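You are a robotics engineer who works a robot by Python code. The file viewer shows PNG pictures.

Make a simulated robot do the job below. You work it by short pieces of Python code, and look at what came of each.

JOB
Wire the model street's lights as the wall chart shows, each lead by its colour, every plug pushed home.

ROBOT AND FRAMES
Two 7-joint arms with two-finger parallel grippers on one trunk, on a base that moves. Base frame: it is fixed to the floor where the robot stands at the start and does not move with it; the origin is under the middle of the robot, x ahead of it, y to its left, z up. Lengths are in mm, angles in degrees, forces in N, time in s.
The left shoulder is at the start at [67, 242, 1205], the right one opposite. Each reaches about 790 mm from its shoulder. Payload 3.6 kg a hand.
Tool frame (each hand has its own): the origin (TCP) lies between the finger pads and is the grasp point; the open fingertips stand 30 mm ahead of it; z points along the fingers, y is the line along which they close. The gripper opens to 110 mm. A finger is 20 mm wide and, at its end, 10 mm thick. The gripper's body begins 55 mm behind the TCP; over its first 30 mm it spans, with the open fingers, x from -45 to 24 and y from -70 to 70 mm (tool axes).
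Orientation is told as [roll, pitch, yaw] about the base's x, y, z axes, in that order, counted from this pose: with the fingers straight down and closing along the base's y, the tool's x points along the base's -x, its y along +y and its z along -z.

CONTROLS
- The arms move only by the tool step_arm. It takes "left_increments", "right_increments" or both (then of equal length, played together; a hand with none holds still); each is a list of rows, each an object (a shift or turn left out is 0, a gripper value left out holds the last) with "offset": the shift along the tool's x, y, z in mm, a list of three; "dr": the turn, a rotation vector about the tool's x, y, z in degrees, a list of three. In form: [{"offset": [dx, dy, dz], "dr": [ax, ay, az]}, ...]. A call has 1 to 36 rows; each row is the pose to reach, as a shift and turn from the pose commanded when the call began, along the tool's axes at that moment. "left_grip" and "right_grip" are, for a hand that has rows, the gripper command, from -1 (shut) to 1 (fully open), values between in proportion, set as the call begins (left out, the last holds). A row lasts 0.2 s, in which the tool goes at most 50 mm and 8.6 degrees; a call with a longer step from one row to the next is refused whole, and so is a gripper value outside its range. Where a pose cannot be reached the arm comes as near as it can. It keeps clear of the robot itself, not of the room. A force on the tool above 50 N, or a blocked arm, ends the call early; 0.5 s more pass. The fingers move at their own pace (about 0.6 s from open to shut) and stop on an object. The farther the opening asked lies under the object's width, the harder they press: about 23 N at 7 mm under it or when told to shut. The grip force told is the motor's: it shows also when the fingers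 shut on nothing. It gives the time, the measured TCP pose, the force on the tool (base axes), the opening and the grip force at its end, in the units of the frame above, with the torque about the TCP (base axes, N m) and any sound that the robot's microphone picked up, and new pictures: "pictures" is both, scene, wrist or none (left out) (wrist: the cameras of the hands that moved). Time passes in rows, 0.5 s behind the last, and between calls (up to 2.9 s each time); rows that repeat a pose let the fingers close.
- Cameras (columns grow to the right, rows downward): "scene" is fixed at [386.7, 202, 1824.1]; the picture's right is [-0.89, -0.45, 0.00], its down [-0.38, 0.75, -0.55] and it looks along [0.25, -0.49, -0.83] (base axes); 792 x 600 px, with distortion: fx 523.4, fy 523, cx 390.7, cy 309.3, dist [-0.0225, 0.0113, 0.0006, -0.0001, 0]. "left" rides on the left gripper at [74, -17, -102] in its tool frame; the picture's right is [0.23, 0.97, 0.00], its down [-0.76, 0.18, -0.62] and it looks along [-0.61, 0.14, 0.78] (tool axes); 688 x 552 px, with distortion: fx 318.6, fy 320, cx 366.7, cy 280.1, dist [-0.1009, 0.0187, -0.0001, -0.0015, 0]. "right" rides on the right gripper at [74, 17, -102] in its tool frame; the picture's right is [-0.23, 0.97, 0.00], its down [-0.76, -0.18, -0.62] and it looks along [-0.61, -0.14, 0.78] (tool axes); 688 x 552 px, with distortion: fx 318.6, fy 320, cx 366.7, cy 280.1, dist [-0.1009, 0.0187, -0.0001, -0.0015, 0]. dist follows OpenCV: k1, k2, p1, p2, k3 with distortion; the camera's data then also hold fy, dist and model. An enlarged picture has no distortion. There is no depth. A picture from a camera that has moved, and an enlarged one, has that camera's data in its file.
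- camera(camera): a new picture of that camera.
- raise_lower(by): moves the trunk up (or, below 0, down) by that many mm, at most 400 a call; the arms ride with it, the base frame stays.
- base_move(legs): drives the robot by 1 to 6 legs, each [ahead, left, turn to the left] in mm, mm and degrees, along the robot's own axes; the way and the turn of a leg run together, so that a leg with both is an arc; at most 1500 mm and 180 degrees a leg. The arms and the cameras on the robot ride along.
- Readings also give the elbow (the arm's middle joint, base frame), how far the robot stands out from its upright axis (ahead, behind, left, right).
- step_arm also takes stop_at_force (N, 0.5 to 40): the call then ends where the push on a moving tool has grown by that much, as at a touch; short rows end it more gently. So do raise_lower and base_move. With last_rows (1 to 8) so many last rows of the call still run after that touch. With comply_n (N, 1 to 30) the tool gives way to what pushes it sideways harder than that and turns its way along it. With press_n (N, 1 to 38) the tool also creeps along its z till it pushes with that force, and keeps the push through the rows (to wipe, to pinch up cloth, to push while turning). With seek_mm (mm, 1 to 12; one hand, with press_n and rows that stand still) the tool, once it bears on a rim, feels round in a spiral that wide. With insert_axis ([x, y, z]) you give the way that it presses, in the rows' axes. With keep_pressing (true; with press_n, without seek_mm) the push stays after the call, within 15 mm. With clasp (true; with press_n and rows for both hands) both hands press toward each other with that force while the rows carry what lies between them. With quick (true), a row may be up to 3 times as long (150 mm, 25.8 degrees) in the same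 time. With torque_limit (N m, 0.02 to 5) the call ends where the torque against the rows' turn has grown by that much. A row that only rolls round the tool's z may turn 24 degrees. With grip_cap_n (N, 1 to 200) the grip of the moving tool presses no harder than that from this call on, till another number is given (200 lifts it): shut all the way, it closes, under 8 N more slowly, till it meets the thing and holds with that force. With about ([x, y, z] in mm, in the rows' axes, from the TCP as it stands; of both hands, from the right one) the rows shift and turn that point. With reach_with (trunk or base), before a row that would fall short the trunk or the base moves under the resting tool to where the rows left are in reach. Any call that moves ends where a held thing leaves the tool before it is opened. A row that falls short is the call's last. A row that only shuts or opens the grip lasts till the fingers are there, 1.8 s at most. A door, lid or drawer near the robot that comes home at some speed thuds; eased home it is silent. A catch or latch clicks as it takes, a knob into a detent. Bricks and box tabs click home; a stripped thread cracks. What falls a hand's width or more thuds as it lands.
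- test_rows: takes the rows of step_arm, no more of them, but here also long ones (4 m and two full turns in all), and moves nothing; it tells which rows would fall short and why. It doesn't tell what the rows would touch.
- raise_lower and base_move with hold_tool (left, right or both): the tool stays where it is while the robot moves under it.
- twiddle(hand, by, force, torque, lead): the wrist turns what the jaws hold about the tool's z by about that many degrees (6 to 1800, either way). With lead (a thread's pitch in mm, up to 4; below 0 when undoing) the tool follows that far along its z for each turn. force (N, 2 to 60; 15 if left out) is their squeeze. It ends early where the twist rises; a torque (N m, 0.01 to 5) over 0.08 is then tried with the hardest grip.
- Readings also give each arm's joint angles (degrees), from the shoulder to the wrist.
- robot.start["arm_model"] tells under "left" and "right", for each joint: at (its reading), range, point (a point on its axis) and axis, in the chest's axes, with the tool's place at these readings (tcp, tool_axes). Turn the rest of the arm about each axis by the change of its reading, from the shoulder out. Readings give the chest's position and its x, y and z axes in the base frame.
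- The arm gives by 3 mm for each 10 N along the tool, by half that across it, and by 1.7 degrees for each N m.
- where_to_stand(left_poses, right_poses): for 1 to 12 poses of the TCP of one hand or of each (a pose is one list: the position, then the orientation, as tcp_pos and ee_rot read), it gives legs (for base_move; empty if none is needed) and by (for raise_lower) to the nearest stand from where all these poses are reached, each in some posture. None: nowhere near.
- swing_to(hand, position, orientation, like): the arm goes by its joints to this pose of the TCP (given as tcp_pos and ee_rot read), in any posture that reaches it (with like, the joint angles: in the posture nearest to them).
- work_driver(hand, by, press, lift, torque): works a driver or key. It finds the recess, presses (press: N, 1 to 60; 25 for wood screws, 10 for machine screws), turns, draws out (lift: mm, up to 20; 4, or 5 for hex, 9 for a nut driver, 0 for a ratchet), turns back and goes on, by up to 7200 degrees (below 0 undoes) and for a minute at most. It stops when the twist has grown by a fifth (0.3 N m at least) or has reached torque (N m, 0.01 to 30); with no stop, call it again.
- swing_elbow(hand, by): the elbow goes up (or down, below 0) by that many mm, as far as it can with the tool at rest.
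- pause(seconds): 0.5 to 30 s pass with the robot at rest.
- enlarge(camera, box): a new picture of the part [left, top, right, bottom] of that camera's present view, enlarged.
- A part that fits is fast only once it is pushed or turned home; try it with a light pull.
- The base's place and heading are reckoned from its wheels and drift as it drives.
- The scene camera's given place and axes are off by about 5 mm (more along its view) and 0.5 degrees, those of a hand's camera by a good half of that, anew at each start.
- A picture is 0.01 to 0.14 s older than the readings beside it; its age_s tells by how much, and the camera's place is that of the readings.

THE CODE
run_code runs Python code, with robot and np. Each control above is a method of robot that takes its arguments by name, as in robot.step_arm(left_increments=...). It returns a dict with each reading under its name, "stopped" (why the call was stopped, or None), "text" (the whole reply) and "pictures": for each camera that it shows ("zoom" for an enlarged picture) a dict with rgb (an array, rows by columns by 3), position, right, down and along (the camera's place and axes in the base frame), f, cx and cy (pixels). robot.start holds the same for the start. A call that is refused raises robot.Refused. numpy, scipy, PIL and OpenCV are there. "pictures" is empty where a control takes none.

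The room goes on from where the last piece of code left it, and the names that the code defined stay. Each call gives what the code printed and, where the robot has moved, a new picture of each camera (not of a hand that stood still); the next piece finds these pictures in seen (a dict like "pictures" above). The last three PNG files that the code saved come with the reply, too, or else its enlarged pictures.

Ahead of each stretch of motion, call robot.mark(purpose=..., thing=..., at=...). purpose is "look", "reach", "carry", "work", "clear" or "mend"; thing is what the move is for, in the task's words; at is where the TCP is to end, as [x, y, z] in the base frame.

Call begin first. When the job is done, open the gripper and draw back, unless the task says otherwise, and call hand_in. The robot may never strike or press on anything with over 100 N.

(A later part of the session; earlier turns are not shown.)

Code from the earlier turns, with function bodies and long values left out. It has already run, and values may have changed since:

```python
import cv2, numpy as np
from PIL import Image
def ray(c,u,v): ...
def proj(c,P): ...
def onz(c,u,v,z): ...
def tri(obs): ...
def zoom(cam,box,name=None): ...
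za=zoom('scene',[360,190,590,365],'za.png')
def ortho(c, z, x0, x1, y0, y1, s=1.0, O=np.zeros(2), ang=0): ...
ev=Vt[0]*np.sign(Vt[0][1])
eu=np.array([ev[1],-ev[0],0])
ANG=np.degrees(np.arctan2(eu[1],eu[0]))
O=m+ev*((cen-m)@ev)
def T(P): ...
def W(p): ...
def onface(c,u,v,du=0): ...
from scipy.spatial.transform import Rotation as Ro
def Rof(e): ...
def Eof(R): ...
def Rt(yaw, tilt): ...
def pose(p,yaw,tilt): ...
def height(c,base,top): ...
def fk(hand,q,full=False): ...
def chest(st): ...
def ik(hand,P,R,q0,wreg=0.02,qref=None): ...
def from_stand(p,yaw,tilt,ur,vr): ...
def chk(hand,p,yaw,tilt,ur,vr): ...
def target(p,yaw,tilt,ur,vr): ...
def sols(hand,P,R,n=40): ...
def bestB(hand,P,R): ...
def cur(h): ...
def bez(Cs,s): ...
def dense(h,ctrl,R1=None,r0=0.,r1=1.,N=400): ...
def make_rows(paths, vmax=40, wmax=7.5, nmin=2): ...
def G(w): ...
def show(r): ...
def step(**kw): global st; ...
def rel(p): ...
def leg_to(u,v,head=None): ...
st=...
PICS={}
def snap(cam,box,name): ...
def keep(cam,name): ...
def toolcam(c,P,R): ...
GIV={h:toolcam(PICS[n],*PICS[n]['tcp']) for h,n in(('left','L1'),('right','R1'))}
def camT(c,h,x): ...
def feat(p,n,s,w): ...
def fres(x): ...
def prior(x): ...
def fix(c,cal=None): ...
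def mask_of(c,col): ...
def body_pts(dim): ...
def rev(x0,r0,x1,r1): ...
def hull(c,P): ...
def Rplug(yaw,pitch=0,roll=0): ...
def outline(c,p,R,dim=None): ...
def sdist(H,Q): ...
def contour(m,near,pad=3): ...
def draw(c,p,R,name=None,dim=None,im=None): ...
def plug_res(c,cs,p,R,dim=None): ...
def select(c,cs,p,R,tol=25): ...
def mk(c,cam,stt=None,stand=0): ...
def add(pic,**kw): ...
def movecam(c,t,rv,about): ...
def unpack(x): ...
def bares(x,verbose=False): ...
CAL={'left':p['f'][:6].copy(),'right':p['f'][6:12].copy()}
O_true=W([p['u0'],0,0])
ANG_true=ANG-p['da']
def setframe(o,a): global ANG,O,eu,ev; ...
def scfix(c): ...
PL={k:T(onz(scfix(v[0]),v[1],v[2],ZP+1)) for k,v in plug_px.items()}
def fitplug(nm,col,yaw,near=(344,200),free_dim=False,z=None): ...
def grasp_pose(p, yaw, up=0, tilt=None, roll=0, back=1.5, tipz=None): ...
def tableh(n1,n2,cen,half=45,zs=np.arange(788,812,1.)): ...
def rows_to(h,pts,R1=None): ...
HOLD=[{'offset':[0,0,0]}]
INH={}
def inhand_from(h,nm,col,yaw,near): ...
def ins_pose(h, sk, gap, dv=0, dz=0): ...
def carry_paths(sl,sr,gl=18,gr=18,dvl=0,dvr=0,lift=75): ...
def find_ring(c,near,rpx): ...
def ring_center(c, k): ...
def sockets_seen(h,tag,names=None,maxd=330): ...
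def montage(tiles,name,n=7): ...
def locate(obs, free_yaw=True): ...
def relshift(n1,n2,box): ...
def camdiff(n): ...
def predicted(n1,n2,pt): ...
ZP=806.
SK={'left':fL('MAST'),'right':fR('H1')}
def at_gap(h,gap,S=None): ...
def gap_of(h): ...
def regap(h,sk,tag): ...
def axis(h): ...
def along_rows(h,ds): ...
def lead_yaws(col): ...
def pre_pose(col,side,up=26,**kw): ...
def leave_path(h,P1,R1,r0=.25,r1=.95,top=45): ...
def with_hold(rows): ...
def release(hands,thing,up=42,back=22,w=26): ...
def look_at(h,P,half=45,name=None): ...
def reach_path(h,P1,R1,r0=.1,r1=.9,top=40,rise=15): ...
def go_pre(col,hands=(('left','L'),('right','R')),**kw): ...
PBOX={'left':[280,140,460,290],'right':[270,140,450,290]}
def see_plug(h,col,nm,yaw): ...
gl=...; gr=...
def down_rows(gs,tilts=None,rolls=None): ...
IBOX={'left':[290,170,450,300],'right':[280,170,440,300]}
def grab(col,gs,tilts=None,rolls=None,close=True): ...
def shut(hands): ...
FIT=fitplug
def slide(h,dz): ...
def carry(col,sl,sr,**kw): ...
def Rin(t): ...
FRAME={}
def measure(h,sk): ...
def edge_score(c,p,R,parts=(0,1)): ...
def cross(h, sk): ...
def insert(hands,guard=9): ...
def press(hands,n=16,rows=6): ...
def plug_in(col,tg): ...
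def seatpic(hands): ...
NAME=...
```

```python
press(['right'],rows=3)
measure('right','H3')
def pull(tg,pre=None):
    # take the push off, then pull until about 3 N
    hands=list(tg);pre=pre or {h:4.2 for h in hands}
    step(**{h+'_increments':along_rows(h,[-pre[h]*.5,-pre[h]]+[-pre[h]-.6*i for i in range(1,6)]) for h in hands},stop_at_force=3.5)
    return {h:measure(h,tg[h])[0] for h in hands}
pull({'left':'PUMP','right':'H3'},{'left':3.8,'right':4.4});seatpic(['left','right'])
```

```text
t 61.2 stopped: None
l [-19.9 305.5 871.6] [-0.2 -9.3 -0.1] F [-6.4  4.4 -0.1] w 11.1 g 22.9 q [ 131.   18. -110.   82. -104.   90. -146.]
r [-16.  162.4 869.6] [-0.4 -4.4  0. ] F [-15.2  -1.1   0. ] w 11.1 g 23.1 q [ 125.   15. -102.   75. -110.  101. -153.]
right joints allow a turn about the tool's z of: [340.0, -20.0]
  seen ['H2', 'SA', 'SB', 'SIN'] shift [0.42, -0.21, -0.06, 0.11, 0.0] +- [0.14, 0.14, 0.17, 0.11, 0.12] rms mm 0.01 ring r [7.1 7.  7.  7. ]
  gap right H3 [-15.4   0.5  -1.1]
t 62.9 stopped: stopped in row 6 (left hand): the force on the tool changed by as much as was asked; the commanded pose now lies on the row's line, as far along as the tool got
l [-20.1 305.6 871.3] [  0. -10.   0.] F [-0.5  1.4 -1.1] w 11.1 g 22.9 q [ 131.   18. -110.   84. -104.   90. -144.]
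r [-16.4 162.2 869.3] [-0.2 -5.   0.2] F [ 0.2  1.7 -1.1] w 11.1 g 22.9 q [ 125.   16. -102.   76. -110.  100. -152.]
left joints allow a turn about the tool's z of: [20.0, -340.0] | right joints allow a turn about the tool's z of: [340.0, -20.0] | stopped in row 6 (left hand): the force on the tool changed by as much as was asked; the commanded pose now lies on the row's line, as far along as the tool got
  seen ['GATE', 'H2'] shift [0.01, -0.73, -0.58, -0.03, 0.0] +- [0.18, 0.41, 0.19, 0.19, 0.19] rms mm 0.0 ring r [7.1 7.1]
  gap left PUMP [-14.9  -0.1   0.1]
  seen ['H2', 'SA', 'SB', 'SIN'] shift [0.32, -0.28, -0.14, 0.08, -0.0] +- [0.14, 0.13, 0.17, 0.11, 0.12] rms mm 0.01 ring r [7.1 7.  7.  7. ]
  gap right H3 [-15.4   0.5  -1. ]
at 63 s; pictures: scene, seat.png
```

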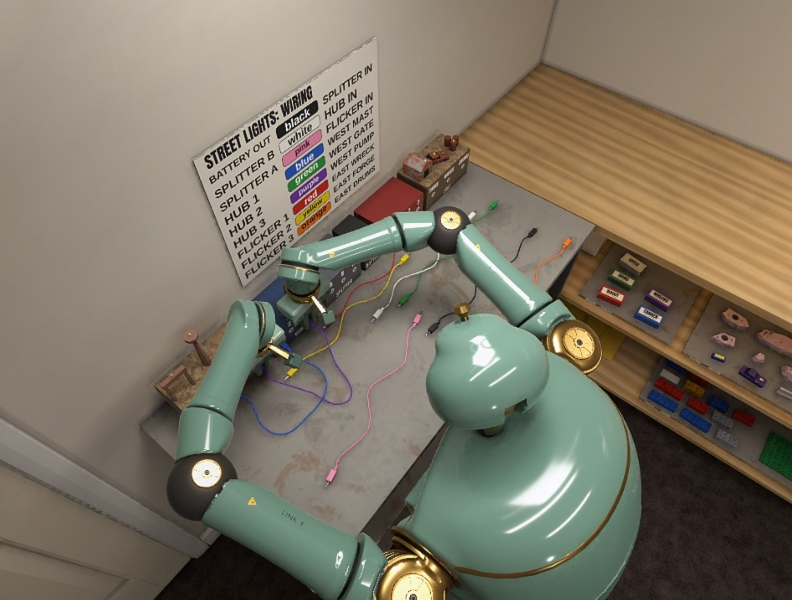

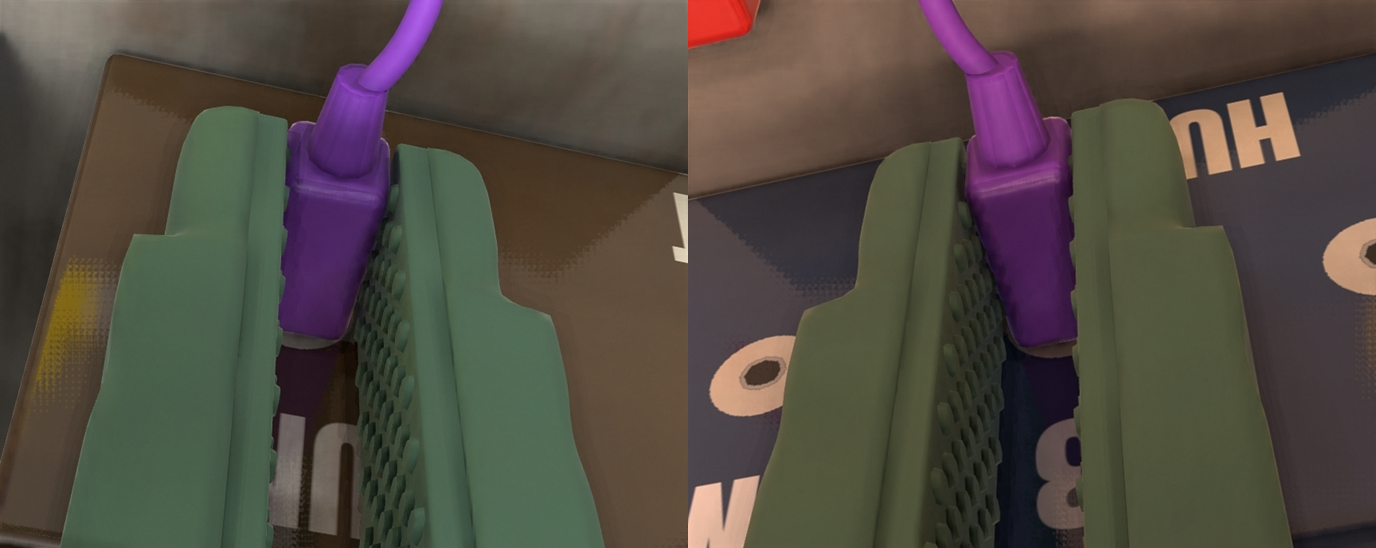

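```python
release(['left','right'],'purple lead',up=48,back=35)
def drive(u,v,purpose,thing,h='right'):
    global st
    x,y,hd=st['robot x, y, heading'];d=W([u,v,0])-[x,y,0]
    robot.mark(purpose=purpose,thing=thing,at=[float(a) for a in cur(h)[0]+d])
    st=robot.base_move(legs=[leg_to(u,v)]);show(st);print('robot',T(st['robot x, y, heading'])[:2],st['robot x, y, heading'][2]-ANG)
def relocate(hands=('left','right')):
    # move the table frame onto what the hand cameras see
    obs=[];tl=[]
    for h in hands:
        o,t=sockets_seen(h,'tmp');obs+=o;tl+=t
    montage(tl,'rings.png')
    f,x,v0=locate(obs)
    setframe(W([x[0]+np.radians(x[3])*v0,x[1],0]),ANG+x[3])
drive(-668,5,'reach','green lead')
relocate()
```

```text
t 64.8 stopped: None
l [-54.  304.7 919.3] [  0. -10.   0.] F [-0.   0.5  0.3] w 25.6 g 0.1 q [ 137.   21. -107.   91. -102.   94. -142.]
r [-50.6 160.6 917.3] [-0.1 -5.  -0.4] F [ 0.1  0.4 -0.2] w 26.0 g 0.1 q [ 131.   18. -100.   84. -108.  105. -148.]
left joints allow a turn about the tool's z of: [30.0, -340.0] | right joints allow a turn about the tool's z of: [340.0, -20.0]
t 66.8 stopped: None
l [-71.3  85.1 919.1] [-0.4 -9.9 -0.7] F [-0.7 -0.1  0.1] w 25.6 g 0.0 q [ 137.   21. -107.   91. -102.   94. -143.]
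r [-67.9 -59.6 917.7] [ 0.  -4.9 -0.6] F [-0.6 -1.1  1.1] w 26.0 g 0.1 q [ 131.   18. -100.   84. -108.  105. -148.]
robot [-670.7    5.2] -0.07169557468668941
  seen ['H2', 'SB', 'SIN', 'BAT', 'HIN', 'SA', 'SB', 'SIN', 'BAT', 'FIN', 'F1', 'F2', 'F3'] shift [0.22, -0.98, 0.17, 0.02, 0.12] +- [0.07, 0.06, 0.07, 0.03, 0.03] rms mm 0.34 ring r [7.1 7.  7.  7.  7.  7.  7.  7.  7.  7.1 7.1 7.  7. ]
at 67 s; pictures: scene, right, left, rings.png
```

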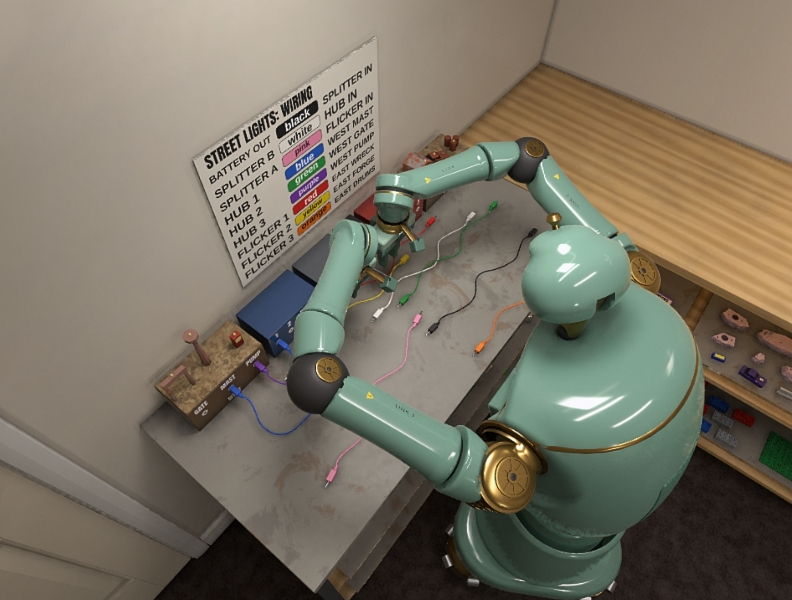

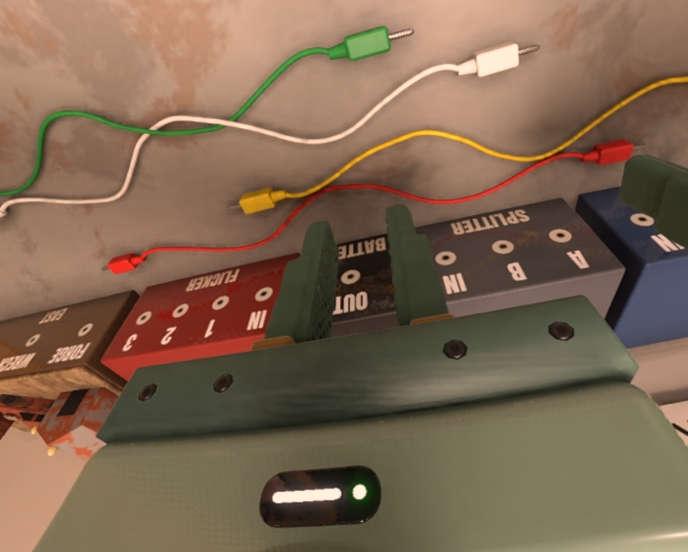

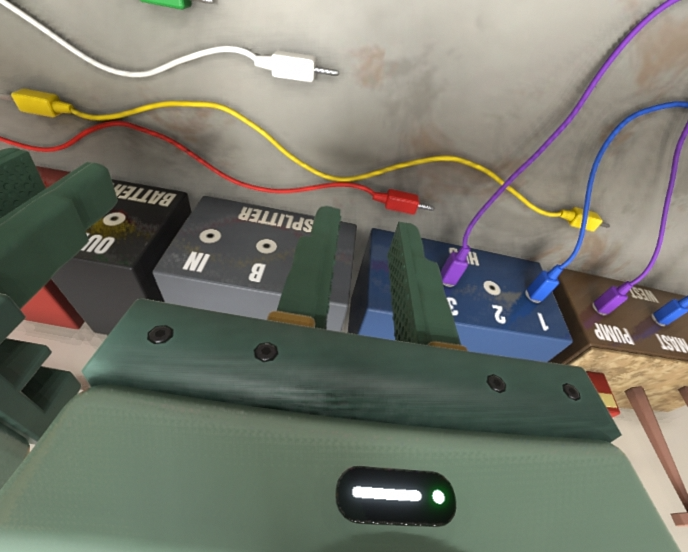

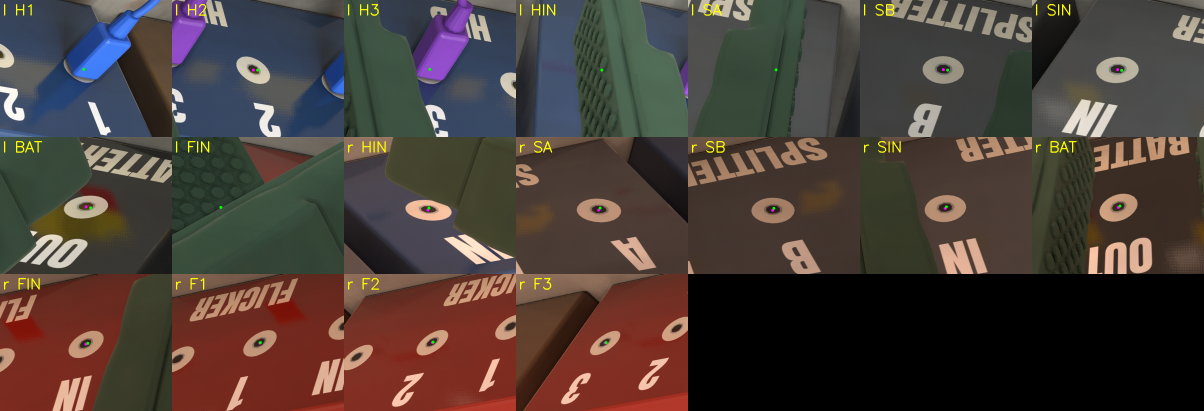

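```python
def topview(c,name,u0=-400,u1=60,v0=-560,v1=520,s=1.3,z=802,frame=None):
    o,a=frame or (O,ANG)
    im=ortho(c,z,u0,u1,v0,v1,s,o[:2],a).copy()
    for x in range(int(np.ceil(u0/50))*50,u1,50):
        r=int((u1-x)*s);cv2.line(im,(0,r),(12,r),(255,255,0),1);cv2.putText(im,str(x),(14,r+4),0,.4,(255,255,0))
    for y in range(int(np.ceil(v0/50))*50,v1,50):
        r=int((v1-y)*s);cv2.line(im,(r,0),(r,12),(255,255,0),1);cv2.putText(im,str(y),(r-12,24),0,.4,(255,255,0))
    if name: Image.fromarray(im).save(name)
    return im
TF=(O_true,ANG_true)
topview(scfix(za),'top.png',-280,20,-500,80,2.2,frame=TF)
def scene_top(name='top.png',box=[130,170,610,520],**kw):
    return topview(scfix(zoom('scene',box)),name,frame=TF,**kw)
snap('right',[40,60,300,240],'tw')
```

```text
at 67 s; pictures: top.png, tw.png
```

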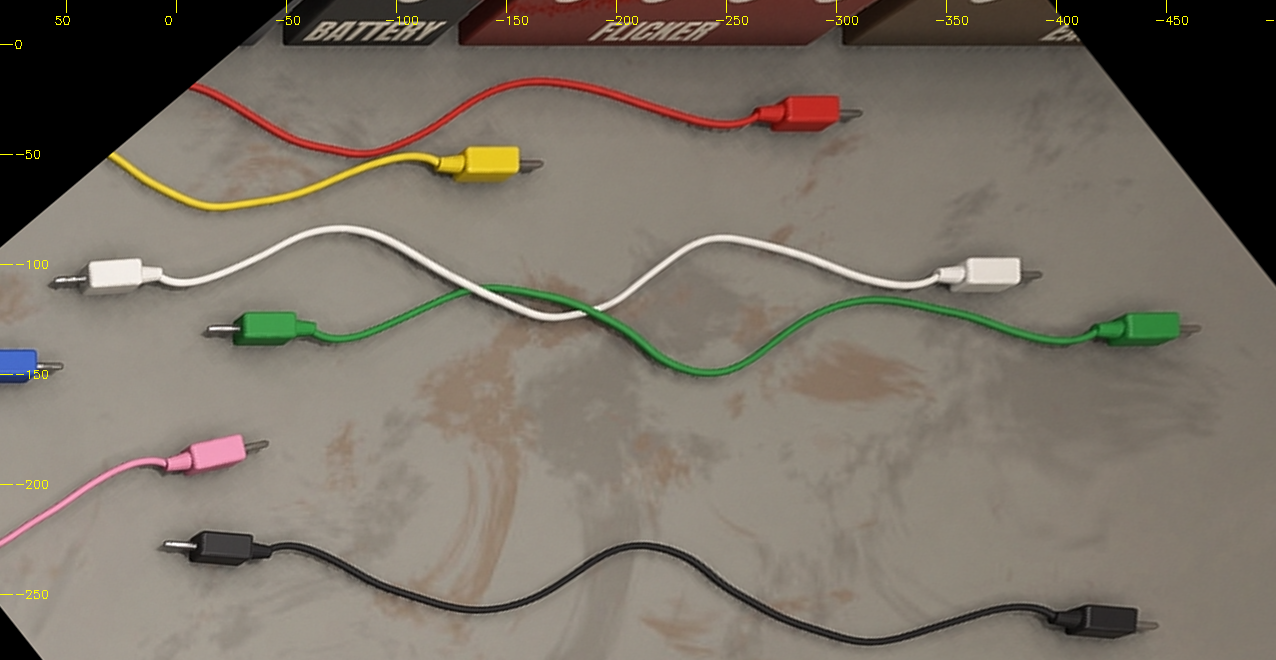

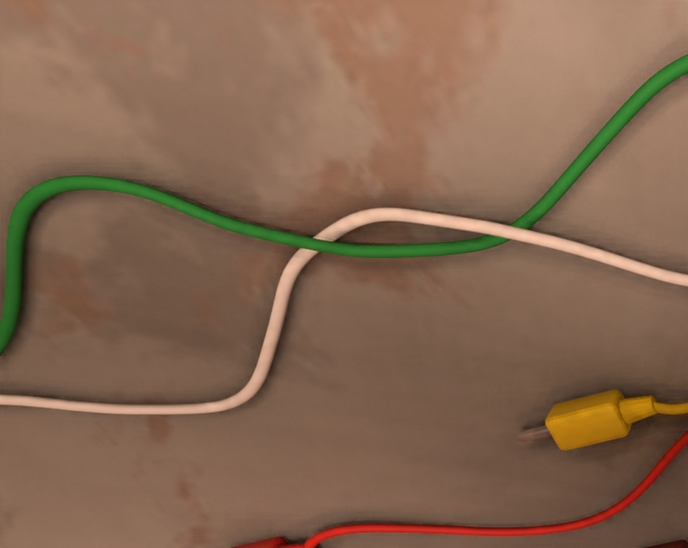

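```python
def go(targets,thing,purpose='reach',grip=26,**kw):
    paths={h:reach_path(h,*t,**kw) for h,t in targets.items()};rows=make_rows(paths)
    t=robot.test_rows(**rows)['text'];print(len(list(rows.values())[0]),t)
    if 'every row is in reach' not in t: return False
    robot.mark(purpose=purpose,thing=thing,at=[float(x) for x in paths[list(targets)[0]][0][-1]])
    step(**rows,**({h+'_grip':G(grip) for h in targets} if grip else {}));return True
# the right hand leaves first, so that the turning hands keep apart
def reach_path(h,P1,R1,r0=.15,r1=.9,top=40,rise=10):
    P0,R0_=cur(h);d=P1-P0;d[2]=0;bk=float(np.clip(-d@eu*.5,15,50))
    return dense(h,[P0-eu*bk+[0,0,rise]+.25*d,P1+[0,0,top+20]-0.1*d,P1-R1[:,2]*top,P1],R1,r0,r1)
if go({'right':pre_pose('green','R'),'left':pre_pose('white','L')},'green lead, right plug'):
    gr=see_plug('right','green','rp',-90);Image.fromarray(gr[2]).save('fit.png')
```

```text
17 every row is in reach
t 70.6 stopped: None
l [-106.    17.   860.4] [ -0.1 -10.1  89.6] F [ 1.   0.1 -0.1] w 25.6 g 0.0 q [ 130.    4. -108.   80. -105.  106.  -52.]
r [-130.8 -422.9  859.5] [  0.  -10.4 -90.3] F [ 0.1  0.1 -0.9] w 26.0 g 0.0 q [ 134.   69. -112.  102. -129.  116.  -97.]
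left joints allow a turn about the tool's z of: [120.0, -250.0] | right joints allow a turn about the tool's z of: [290.0, -80.0]
rp [-130.8 -434.7  806. ] -89.8 [24.  11.1 12. ]
at 71 s; pictures: scene, right, left, fit.png
```

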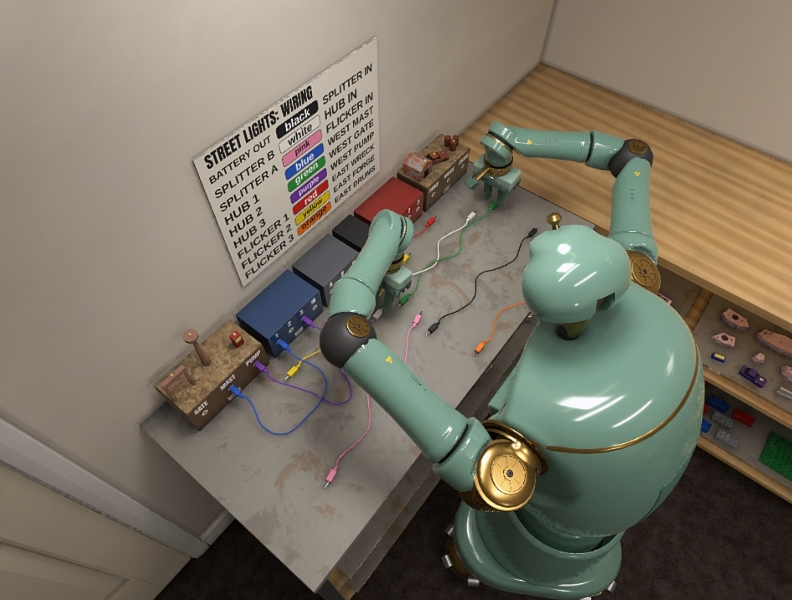

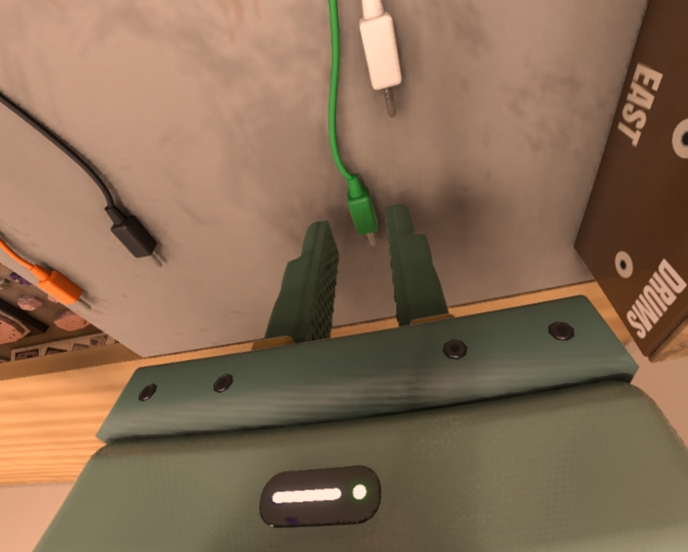

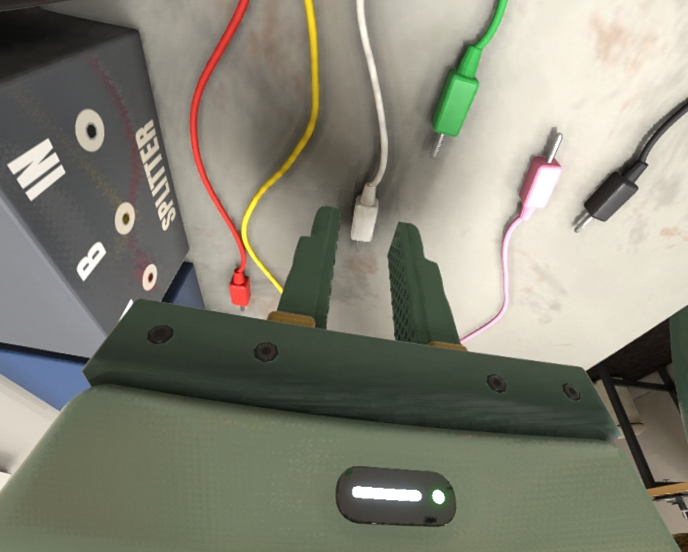

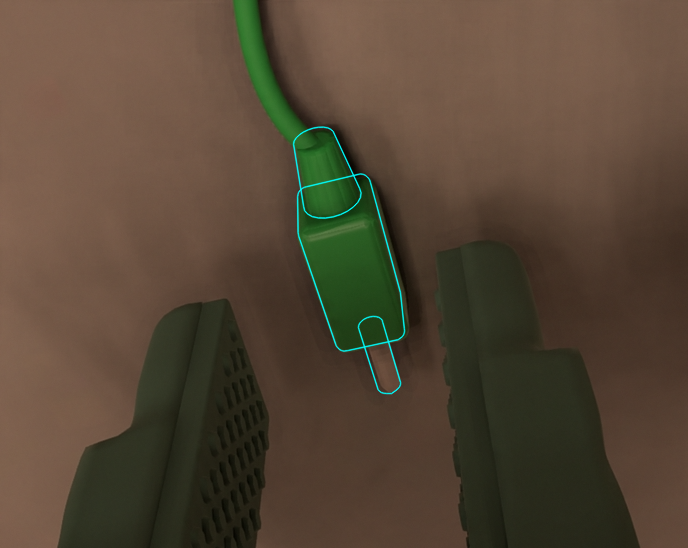

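```python
grab('green',{'right':gr})
P0,R_=cur('right');P1=P0+eu*63+ev*4;R1=Ro.from_euler('z',-2,degrees=True).as_matrix()@R_
pa=dense('right',[P0+[0,0,85],P1+[0,0,85]+eu*4,P1+[0,0,6]],R1);rows=make_rows({'right':pa},vmax=22)
last=rows['right_increments'][-1];dn=R_.T@np.array([0,0,-1.])
rows['right_increments']+=[{'offset':[float(x) for x in np.array(last['offset'])+dn*d],'dr':last['dr']} for d in(3.5,5.5)]
print(robot.test_rows(**rows)['text'])
robot.mark(purpose='carry',thing='green lead, right plug, off the white lead',at=[float(x) for x in P1])
step(**rows)
scene_top(box=[330,180,560,350],u0=-280,u1=20,v0=-500,v1=80,s=2.2);
```

```text
t 71.9 stopped: None
l [-106.7   16.6  859.1] [ -0.1 -10.1  89.6] F [0.2 0.  1.3] w 25.6 g 0.0 q [ 129.    4. -108.   80. -105.  106.  -52.]
r [-133.2 -428.2  832.6] [ -0.1  -9.4 -89.6] F [ 0.4  1.1 -1.5] w 26.0 g 0.1 q [ 130.   70. -111.  102. -128.  111.  -96.]
right joints allow a turn about the tool's z of: [290.0, -80.0]
rg [-132.7 -435.5  806. ] -89.1 [24.  10.6 12. ]
right plug in tool [-2.9  0.5 27.4] 9.4 commanded z 832.7
t 72.4 stopped: None
l [-106.6   16.6  858.9] [ -0.1 -10.1  89.6] F [-0.2  0.3  0.3] w 25.6 g 0.1 q [ 129.    4. -108.   80. -105.  106.  -52.]
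r [-132.9 -427.8  832.3] [ -0.1  -9.4 -89.6] F [-0.8 -0.3 -1. ] w 11.2 g 23.0 q [ 130.   70. -111.  102. -128.  111.  -96.]
right joints allow a turn about the tool's z of: [290.0, -80.0]
every row is in reach
t 74.9 stopped: None
l [-106.5   16.7  858.9] [ -0.1 -10.1  89.6] F [-0.5 -0.7 -0.4] w 25.6 g 0.1 q [ 129.    4. -108.   80. -105.  106.  -52.]
r [ -67.6 -423.   833.2] [ -0.2  -9.9 -91.5] F [-0.5 -0.4 -0.4] w 11.2 g 22.6 q [ 125.   58. -108.   85. -126.  109.  -98.]
right joints allow a turn about the tool's z of: [290.0, -80.0]
at 75 s; pictures: scene, right, fit.png, held.png, top.png
```

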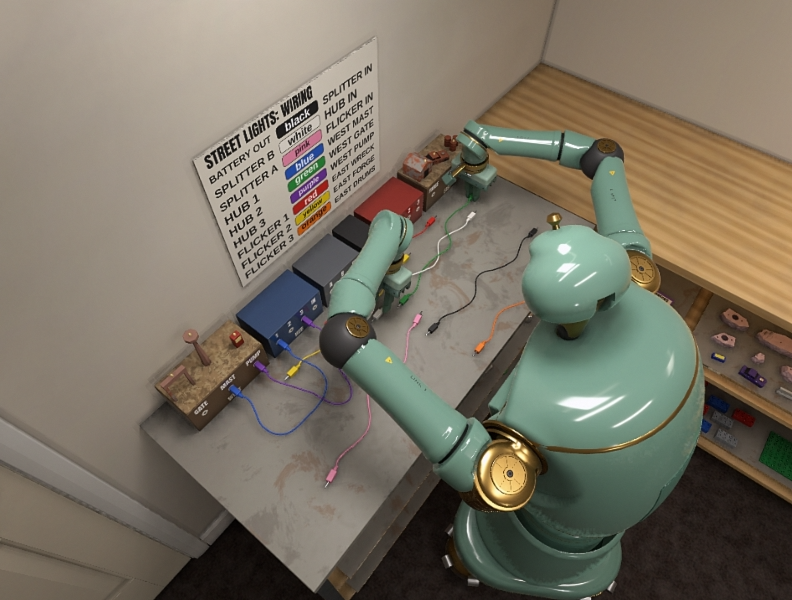

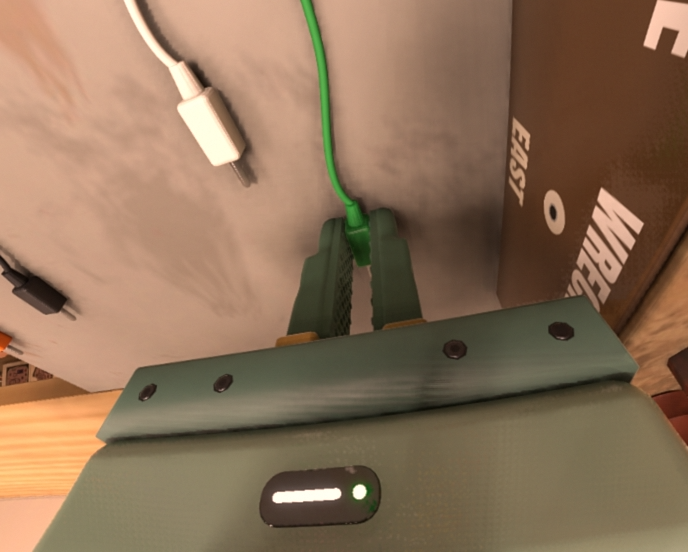

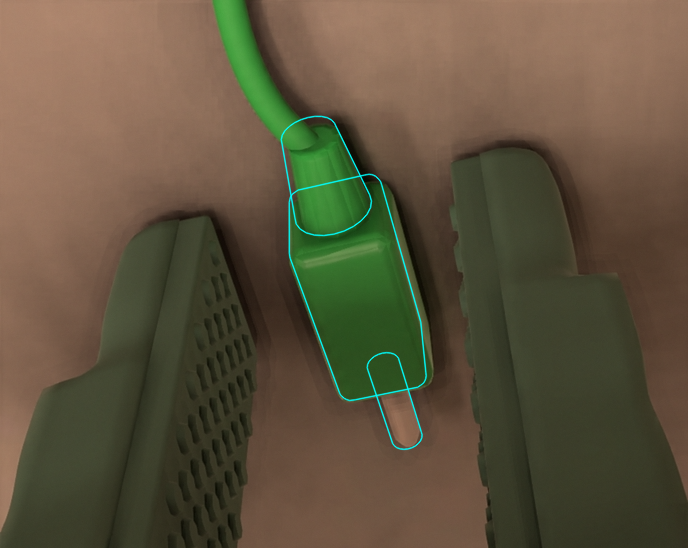

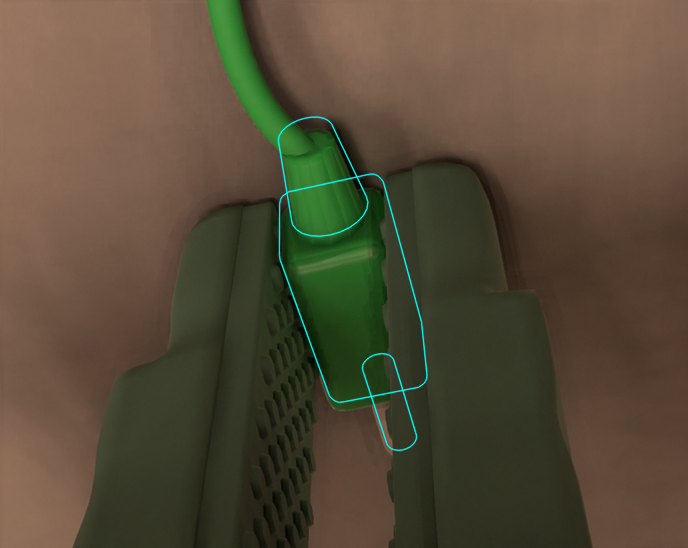

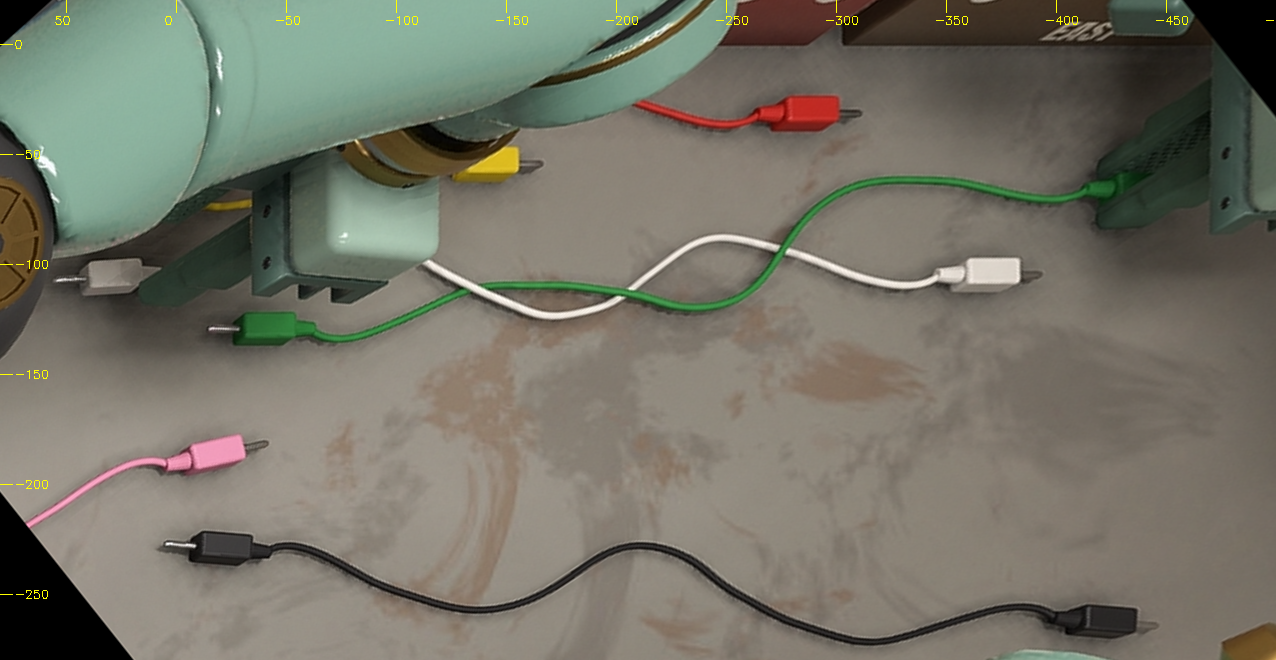

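```python
P0,R_=cur('right');q,t=INH['right'];PL['greenR']=T(P0+R_@q);print(PL['greenR'])
P1,R1=pre_pose('white','R')
robot.mark(purpose='clear',thing='green lead',at=[float(x) for x in P0-R_[:,2]*26])
step(**with_hold(make_rows({'right':dense('right',[P0-R_[:,2]*26])},vmax=25)),right_grip=G(26))
P0,R_=cur('right')
robot.mark(purpose='reach',thing='white lead',at=[float(x) for x in P1])
step(**make_rows({'right':dense('right',[P0*.5+P1*.5+[0,0,12],P1],R1)},vmax=30))
from scipy.optimize import minimize
def edgefit(nm,p0,yaw0,span=5,z=None):
    z=ZP if z is None else z;c=fix(PICS[nm]);f=lambda x:-edge_score(c,np.r_[p0[:2]+x[:2],z],Rplug(yaw0+x[2]))
    g=np.arange(-span,span+.1,.5);best=min(((f(np.array([a,b,0.])),a,b) for a in g for b in g))
    x=minimize(f,[best[1],best[2],0.],method='Nelder-Mead',options=dict(initial_simplex=np.array([best[1],best[2],0.])+np.array([[0,0,0],[.4,0,0],[0,.4,0],[0,0,1.5]]),xatol=.02,fatol=1e-5)).x
    P=np.r_[p0[:2]+x[:2],z];print(nm,T(P),round(yaw0+x[2]-ANG,1),'moved',x);return P,yaw0+x[2],draw(c,P,Rplug(yaw0+x[2]))
def see_edge(h,p0,yaw0,box=None,span=4):
    c=dict(zoom(h,box or PBOX[h]));c['cam']=h;c['tcp']=cur(h);PICS[h[0]+'p']=c
    return edgefit(h[0]+'p',p0,yaw0,span)
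gl=see_edge('left',W(PL['whiteL']),ANG+90);gr=see_edge('right',W(PL['whiteR']),ANG-90)
Image.fromarray(np.hstack([gl[2],gr[2]])).save('fit.png')
```

```text
[ -67.8 -430.6  806.7]
t 76.3 stopped: None
l [-106.6   16.6  858.9] [ -0.1 -10.1  89.6] F [0.1 0.2 0.4] w 25.6 g 0.1 q [ 129.    4. -108.   80. -105.  106.  -52.]
r [ -69.2 -419.3  858.7] [ -0.2  -9.9 -91.5] F [-0.4 -0.4 -0.9] w 26.1 g 0.1 q [ 129.   58. -108.   85. -126.  113. -100.]
right joints allow a turn about the tool's z of: [290.0, -70.0]
t 77.8 stopped: None
l [-106.7   16.6  858.9] [ -0.1 -10.1  89.6] F [-0.9 -0.4 -0.2] w 25.6 g 0.1 q [ 129.    4. -108.   80. -105.  106.  -52.]
r [-106.1 -351.   857.7] [  0.4  -9.9 -90.2] F [ 0.5  0.3 -0.2] w 26.1 g 0.0 q [ 129.   59. -106.  101. -127.  115.  -87.]
right joints allow a turn about the tool's z of: [280.0, -90.0]
lp [-107.    32.3  806. ] 93.3 moved [-0.3  3.6  3.3]
rp [-106.4 -362.2  806. ] -90.8 moved [ 0.5  2.1 -0.8]
at 78 s; pictures: scene, right, fit.png
```

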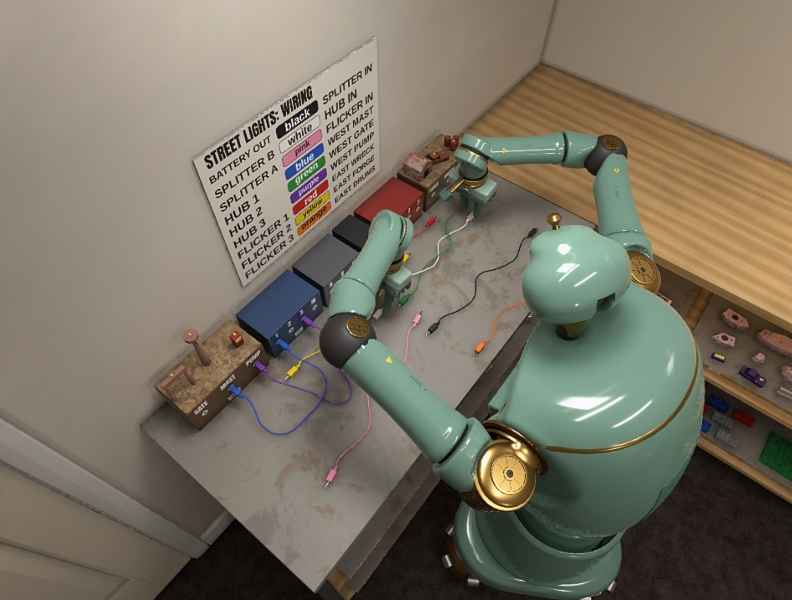

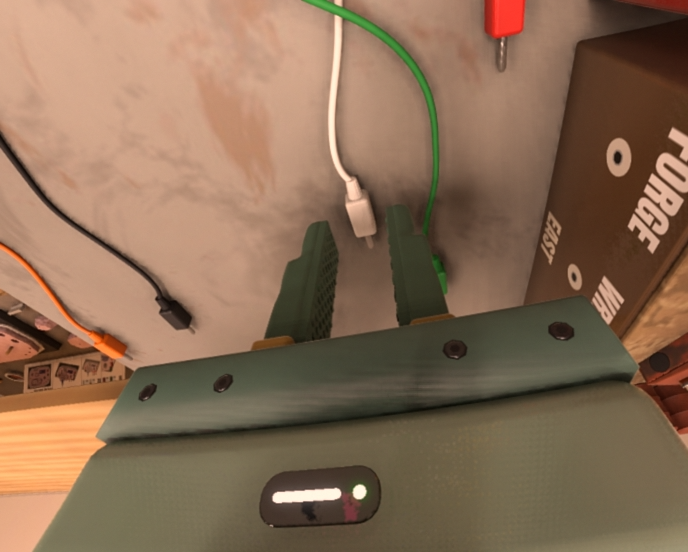

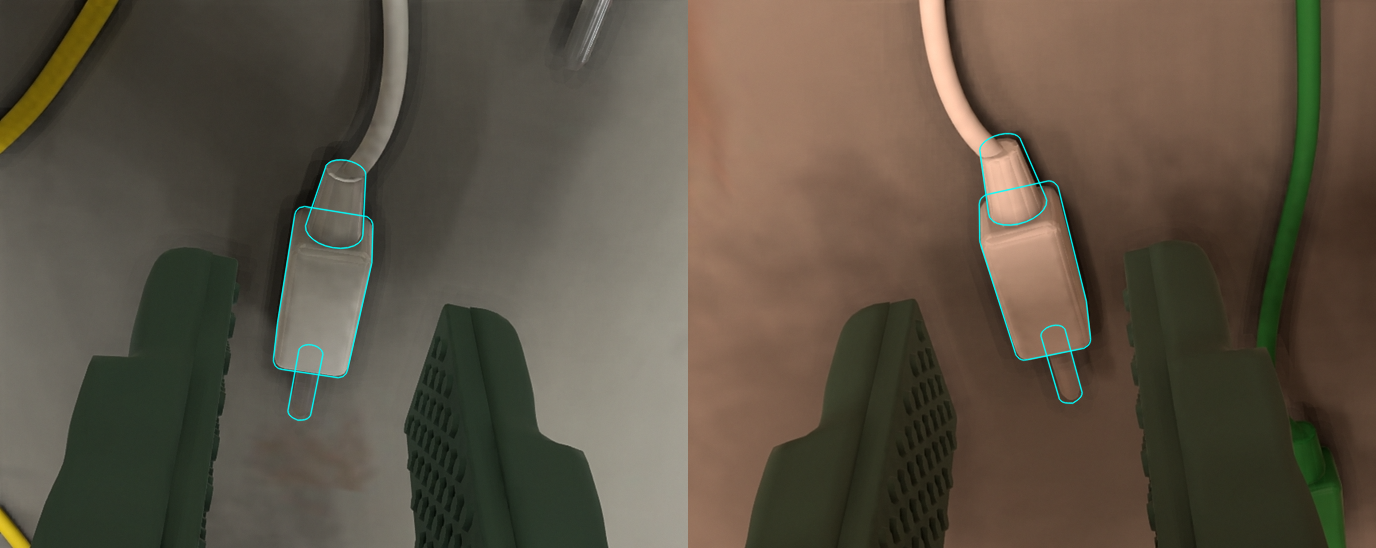

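```python
def inhand_fit(h,z,t,x0=-3):
    c=dict(zoom(h,IBOX[h]));c['cam']=h;c['tcp']=cur(h);PICS[h[0]+'h']=c;tc=camT(c,h,CAL[h]);R=Rin(t)
    im=cv2.GaussianBlur(np.log(c['rgb'].astype(np.float32)+12),(0,0),1.3);gy=cv2.Sobel(im,cv2.CV_32F,0,1)/8
    ys=np.linspace(-4,0.5,10)*(1 if h=='left' else -1)
    def sco(x):
        q=np.array([x,0,z]);uv=proj(tc,q+np.c_[np.full(10,11.65),ys,np.full(10,5.5)]@R.T).astype(np.float32)
        return np.sqrt(np.linalg.norm(cv2.remap(gy,uv[None,:,0],uv[None,:,1],cv2.INTER_LINEAR)[0],axis=1)).mean()+edge_score(tc,q,R,(1,))
    xs=np.arange(x0-4,x0+4,.1);x=xs[int(np.argmax([sco(x) for x in xs]))]
    INH[h]=(np.array([x,0,z]),t);print('  in hand',h,INH[h][0],round(t,1));return draw(tc,INH[h][0],R)
def grab(col,gs,tilts=None,rolls=None):
    rows,paths=down_rows(gs,tilts,rolls)
    t=robot.test_rows(**rows)['text']
    if 'every row is in reach' not in t: print(t);return False
    h0=list(gs)[0];robot.mark(purpose='reach',thing=col+' lead',at=[float(x) for x in paths[h0][0][-1]])
    step(**rows);z1={h:cur(h)[0][2] for h in gs}
    step(**{h+'_increments':HOLD for h in gs},**{h+'_grip':-1 for h in gs})
    ims=[]
    for h,g in gs.items():
        P,R=cur(h);P=P.copy();P[2]=np.mean([z1[h],P[2],paths[h][0][-1][2]])
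        q=R.T@(g[0]-P);ax=R.T@Rplug(g[1])[:,0]
        ims.append(inhand_fit(h,q[2],np.degrees(np.arctan2(ax[2],-ax[0])),q[0]))
    Image.fromarray(np.hstack(ims)).save('held.png');return True
grab('white',{'left':gl,'right':gr})
```

```text
t 79.1 stopped: None
l [-107.5   27.   833. ] [  0.  -10.2  93.6] F [-0.7  0.  -0.1] w 25.6 g 0.0 q [ 126.    5. -108.   82. -106.  104.  -47.]
r [-105.8 -354.6  832.8] [  0. -10. -91.] F [ 0.2 -0.5 -0.4] w 26.1 g 0.0 q [ 125.   59. -106.  101. -127.  112.  -85.]
left joints allow a turn about the tool's z of: [120.0, -240.0] | right joints allow a turn about the tool's z of: [280.0, -90.0]
t 79.7 stopped: None
l [-107.    25.7  833.1] [  0.1 -10.2  93.6] F [-0.3  0.2 -0.6] w 11.2 g 22.8 q [ 126.    5. -108.   81. -106.  104.  -47.]
r [-106.1 -354.6  833.2] [ -0.1 -10.  -90.9] F [-0.   0.6 -0.1] w 11.1 g 22.5 q [ 125.   59. -106.  101. -127.  112.  -85.]
left joints allow a turn about the tool's z of: [120.0, -240.0] | right joints allow a turn about the tool's z of: [280.0, -90.0]
  in hand left [-3.1  0.  27.7] 10.2
  in hand right [-4.4  0.  27.8] 10.0
at 80 s; pictures: scene, right, left, held.png
```

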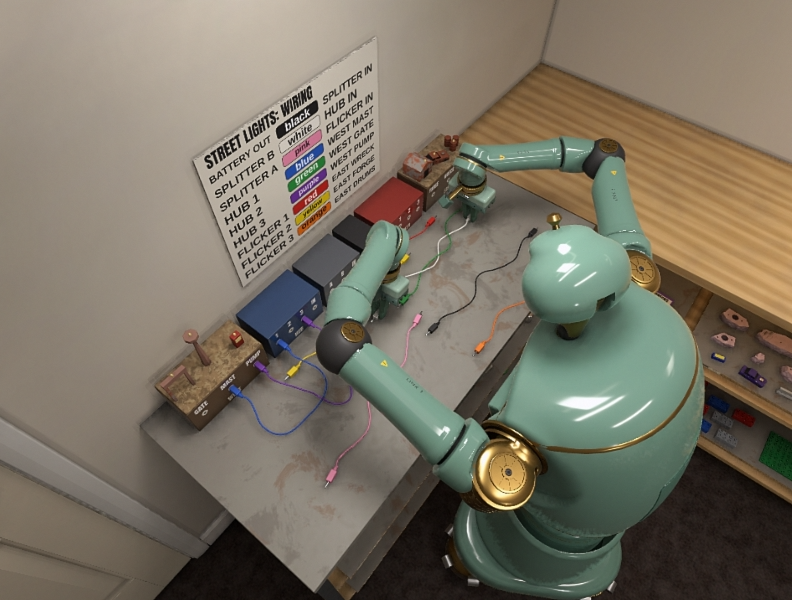

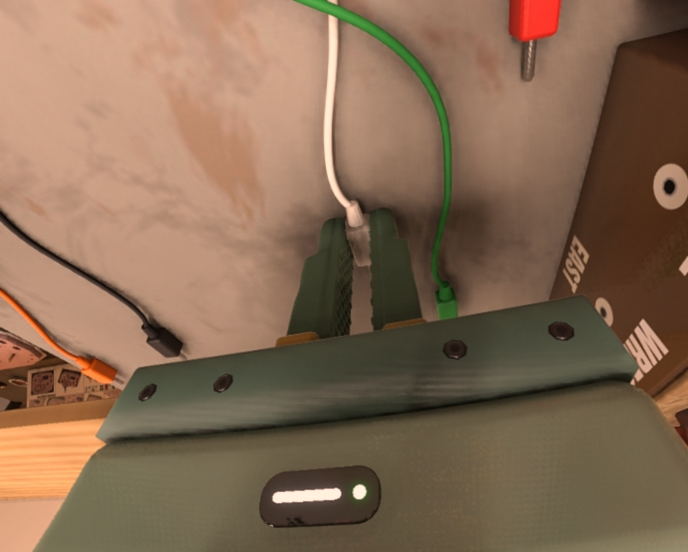

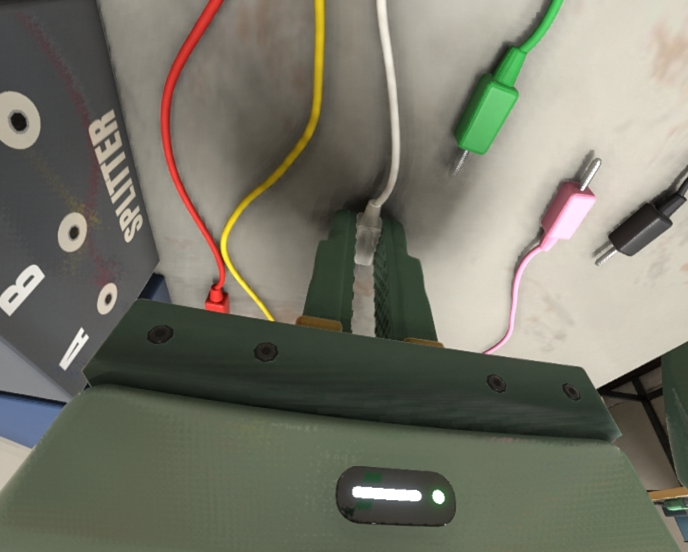

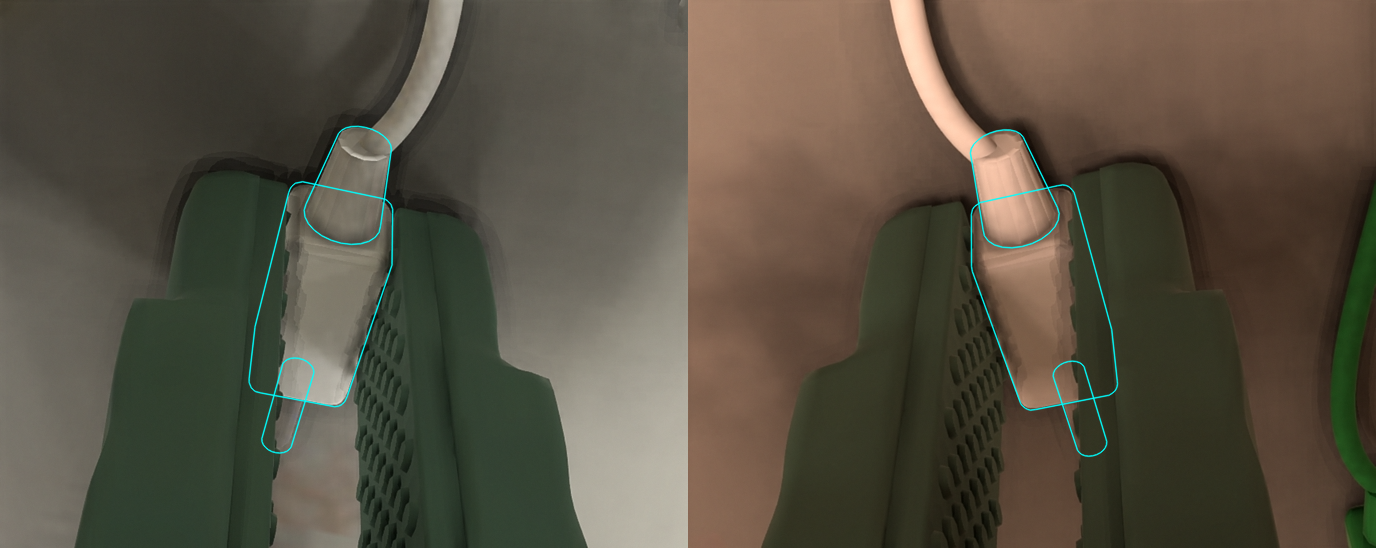

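```python
Pl,Rl=cur('left');Pr,Rr=cur('right')
def Rz(a): return Ro.from_euler('z',a,degrees=True).as_matrix()
up=np.array([0,0,1.])
paths={'left':dense('left',[Pl+up*18,Pl+up*30-eu*8,Pl+up*75-eu*12+ev*10],Rz(-12)@Rl,.5,1),
       'right':dense('right',[Pr+up*14-eu*45,Pr+up*14-eu*100+ev*10,Pr+up*75-eu*90+ev*35],Rz(8)@Rr,.5,1)}
rows=make_rows(paths,vmax=24);print(robot.test_rows(**rows)['text'])
robot.mark(purpose='carry',thing='white lead',at=[float(x) for x in paths['left'][0][-1]])
step(**rows)
zoom('scene',[350,180,540,325],'top.png');
```

```text
every row is in reach
t 81.8 stopped: None
l [-119.8   37.   907. ] [  0.1 -10.   81.8] F [ 0.3  0.3 -1. ] w 11.2 g 22.4 q [ 136.    8. -106.   86. -103.  109.  -61.]
r [-195.7 -318.5  908.3] [ -0.2  -9.9 -82.7] F [0.6 0.1 0.2] w 11.1 g 22.8 q [ 138.   66. -104.  122. -126.  126.  -88.]
left joints allow a turn about the tool's z of: [110.0, -260.0] | right joints allow a turn about the tool's z of: [280.0, -90.0]
at 82 s; pictures: scene, right, left, top.png
```

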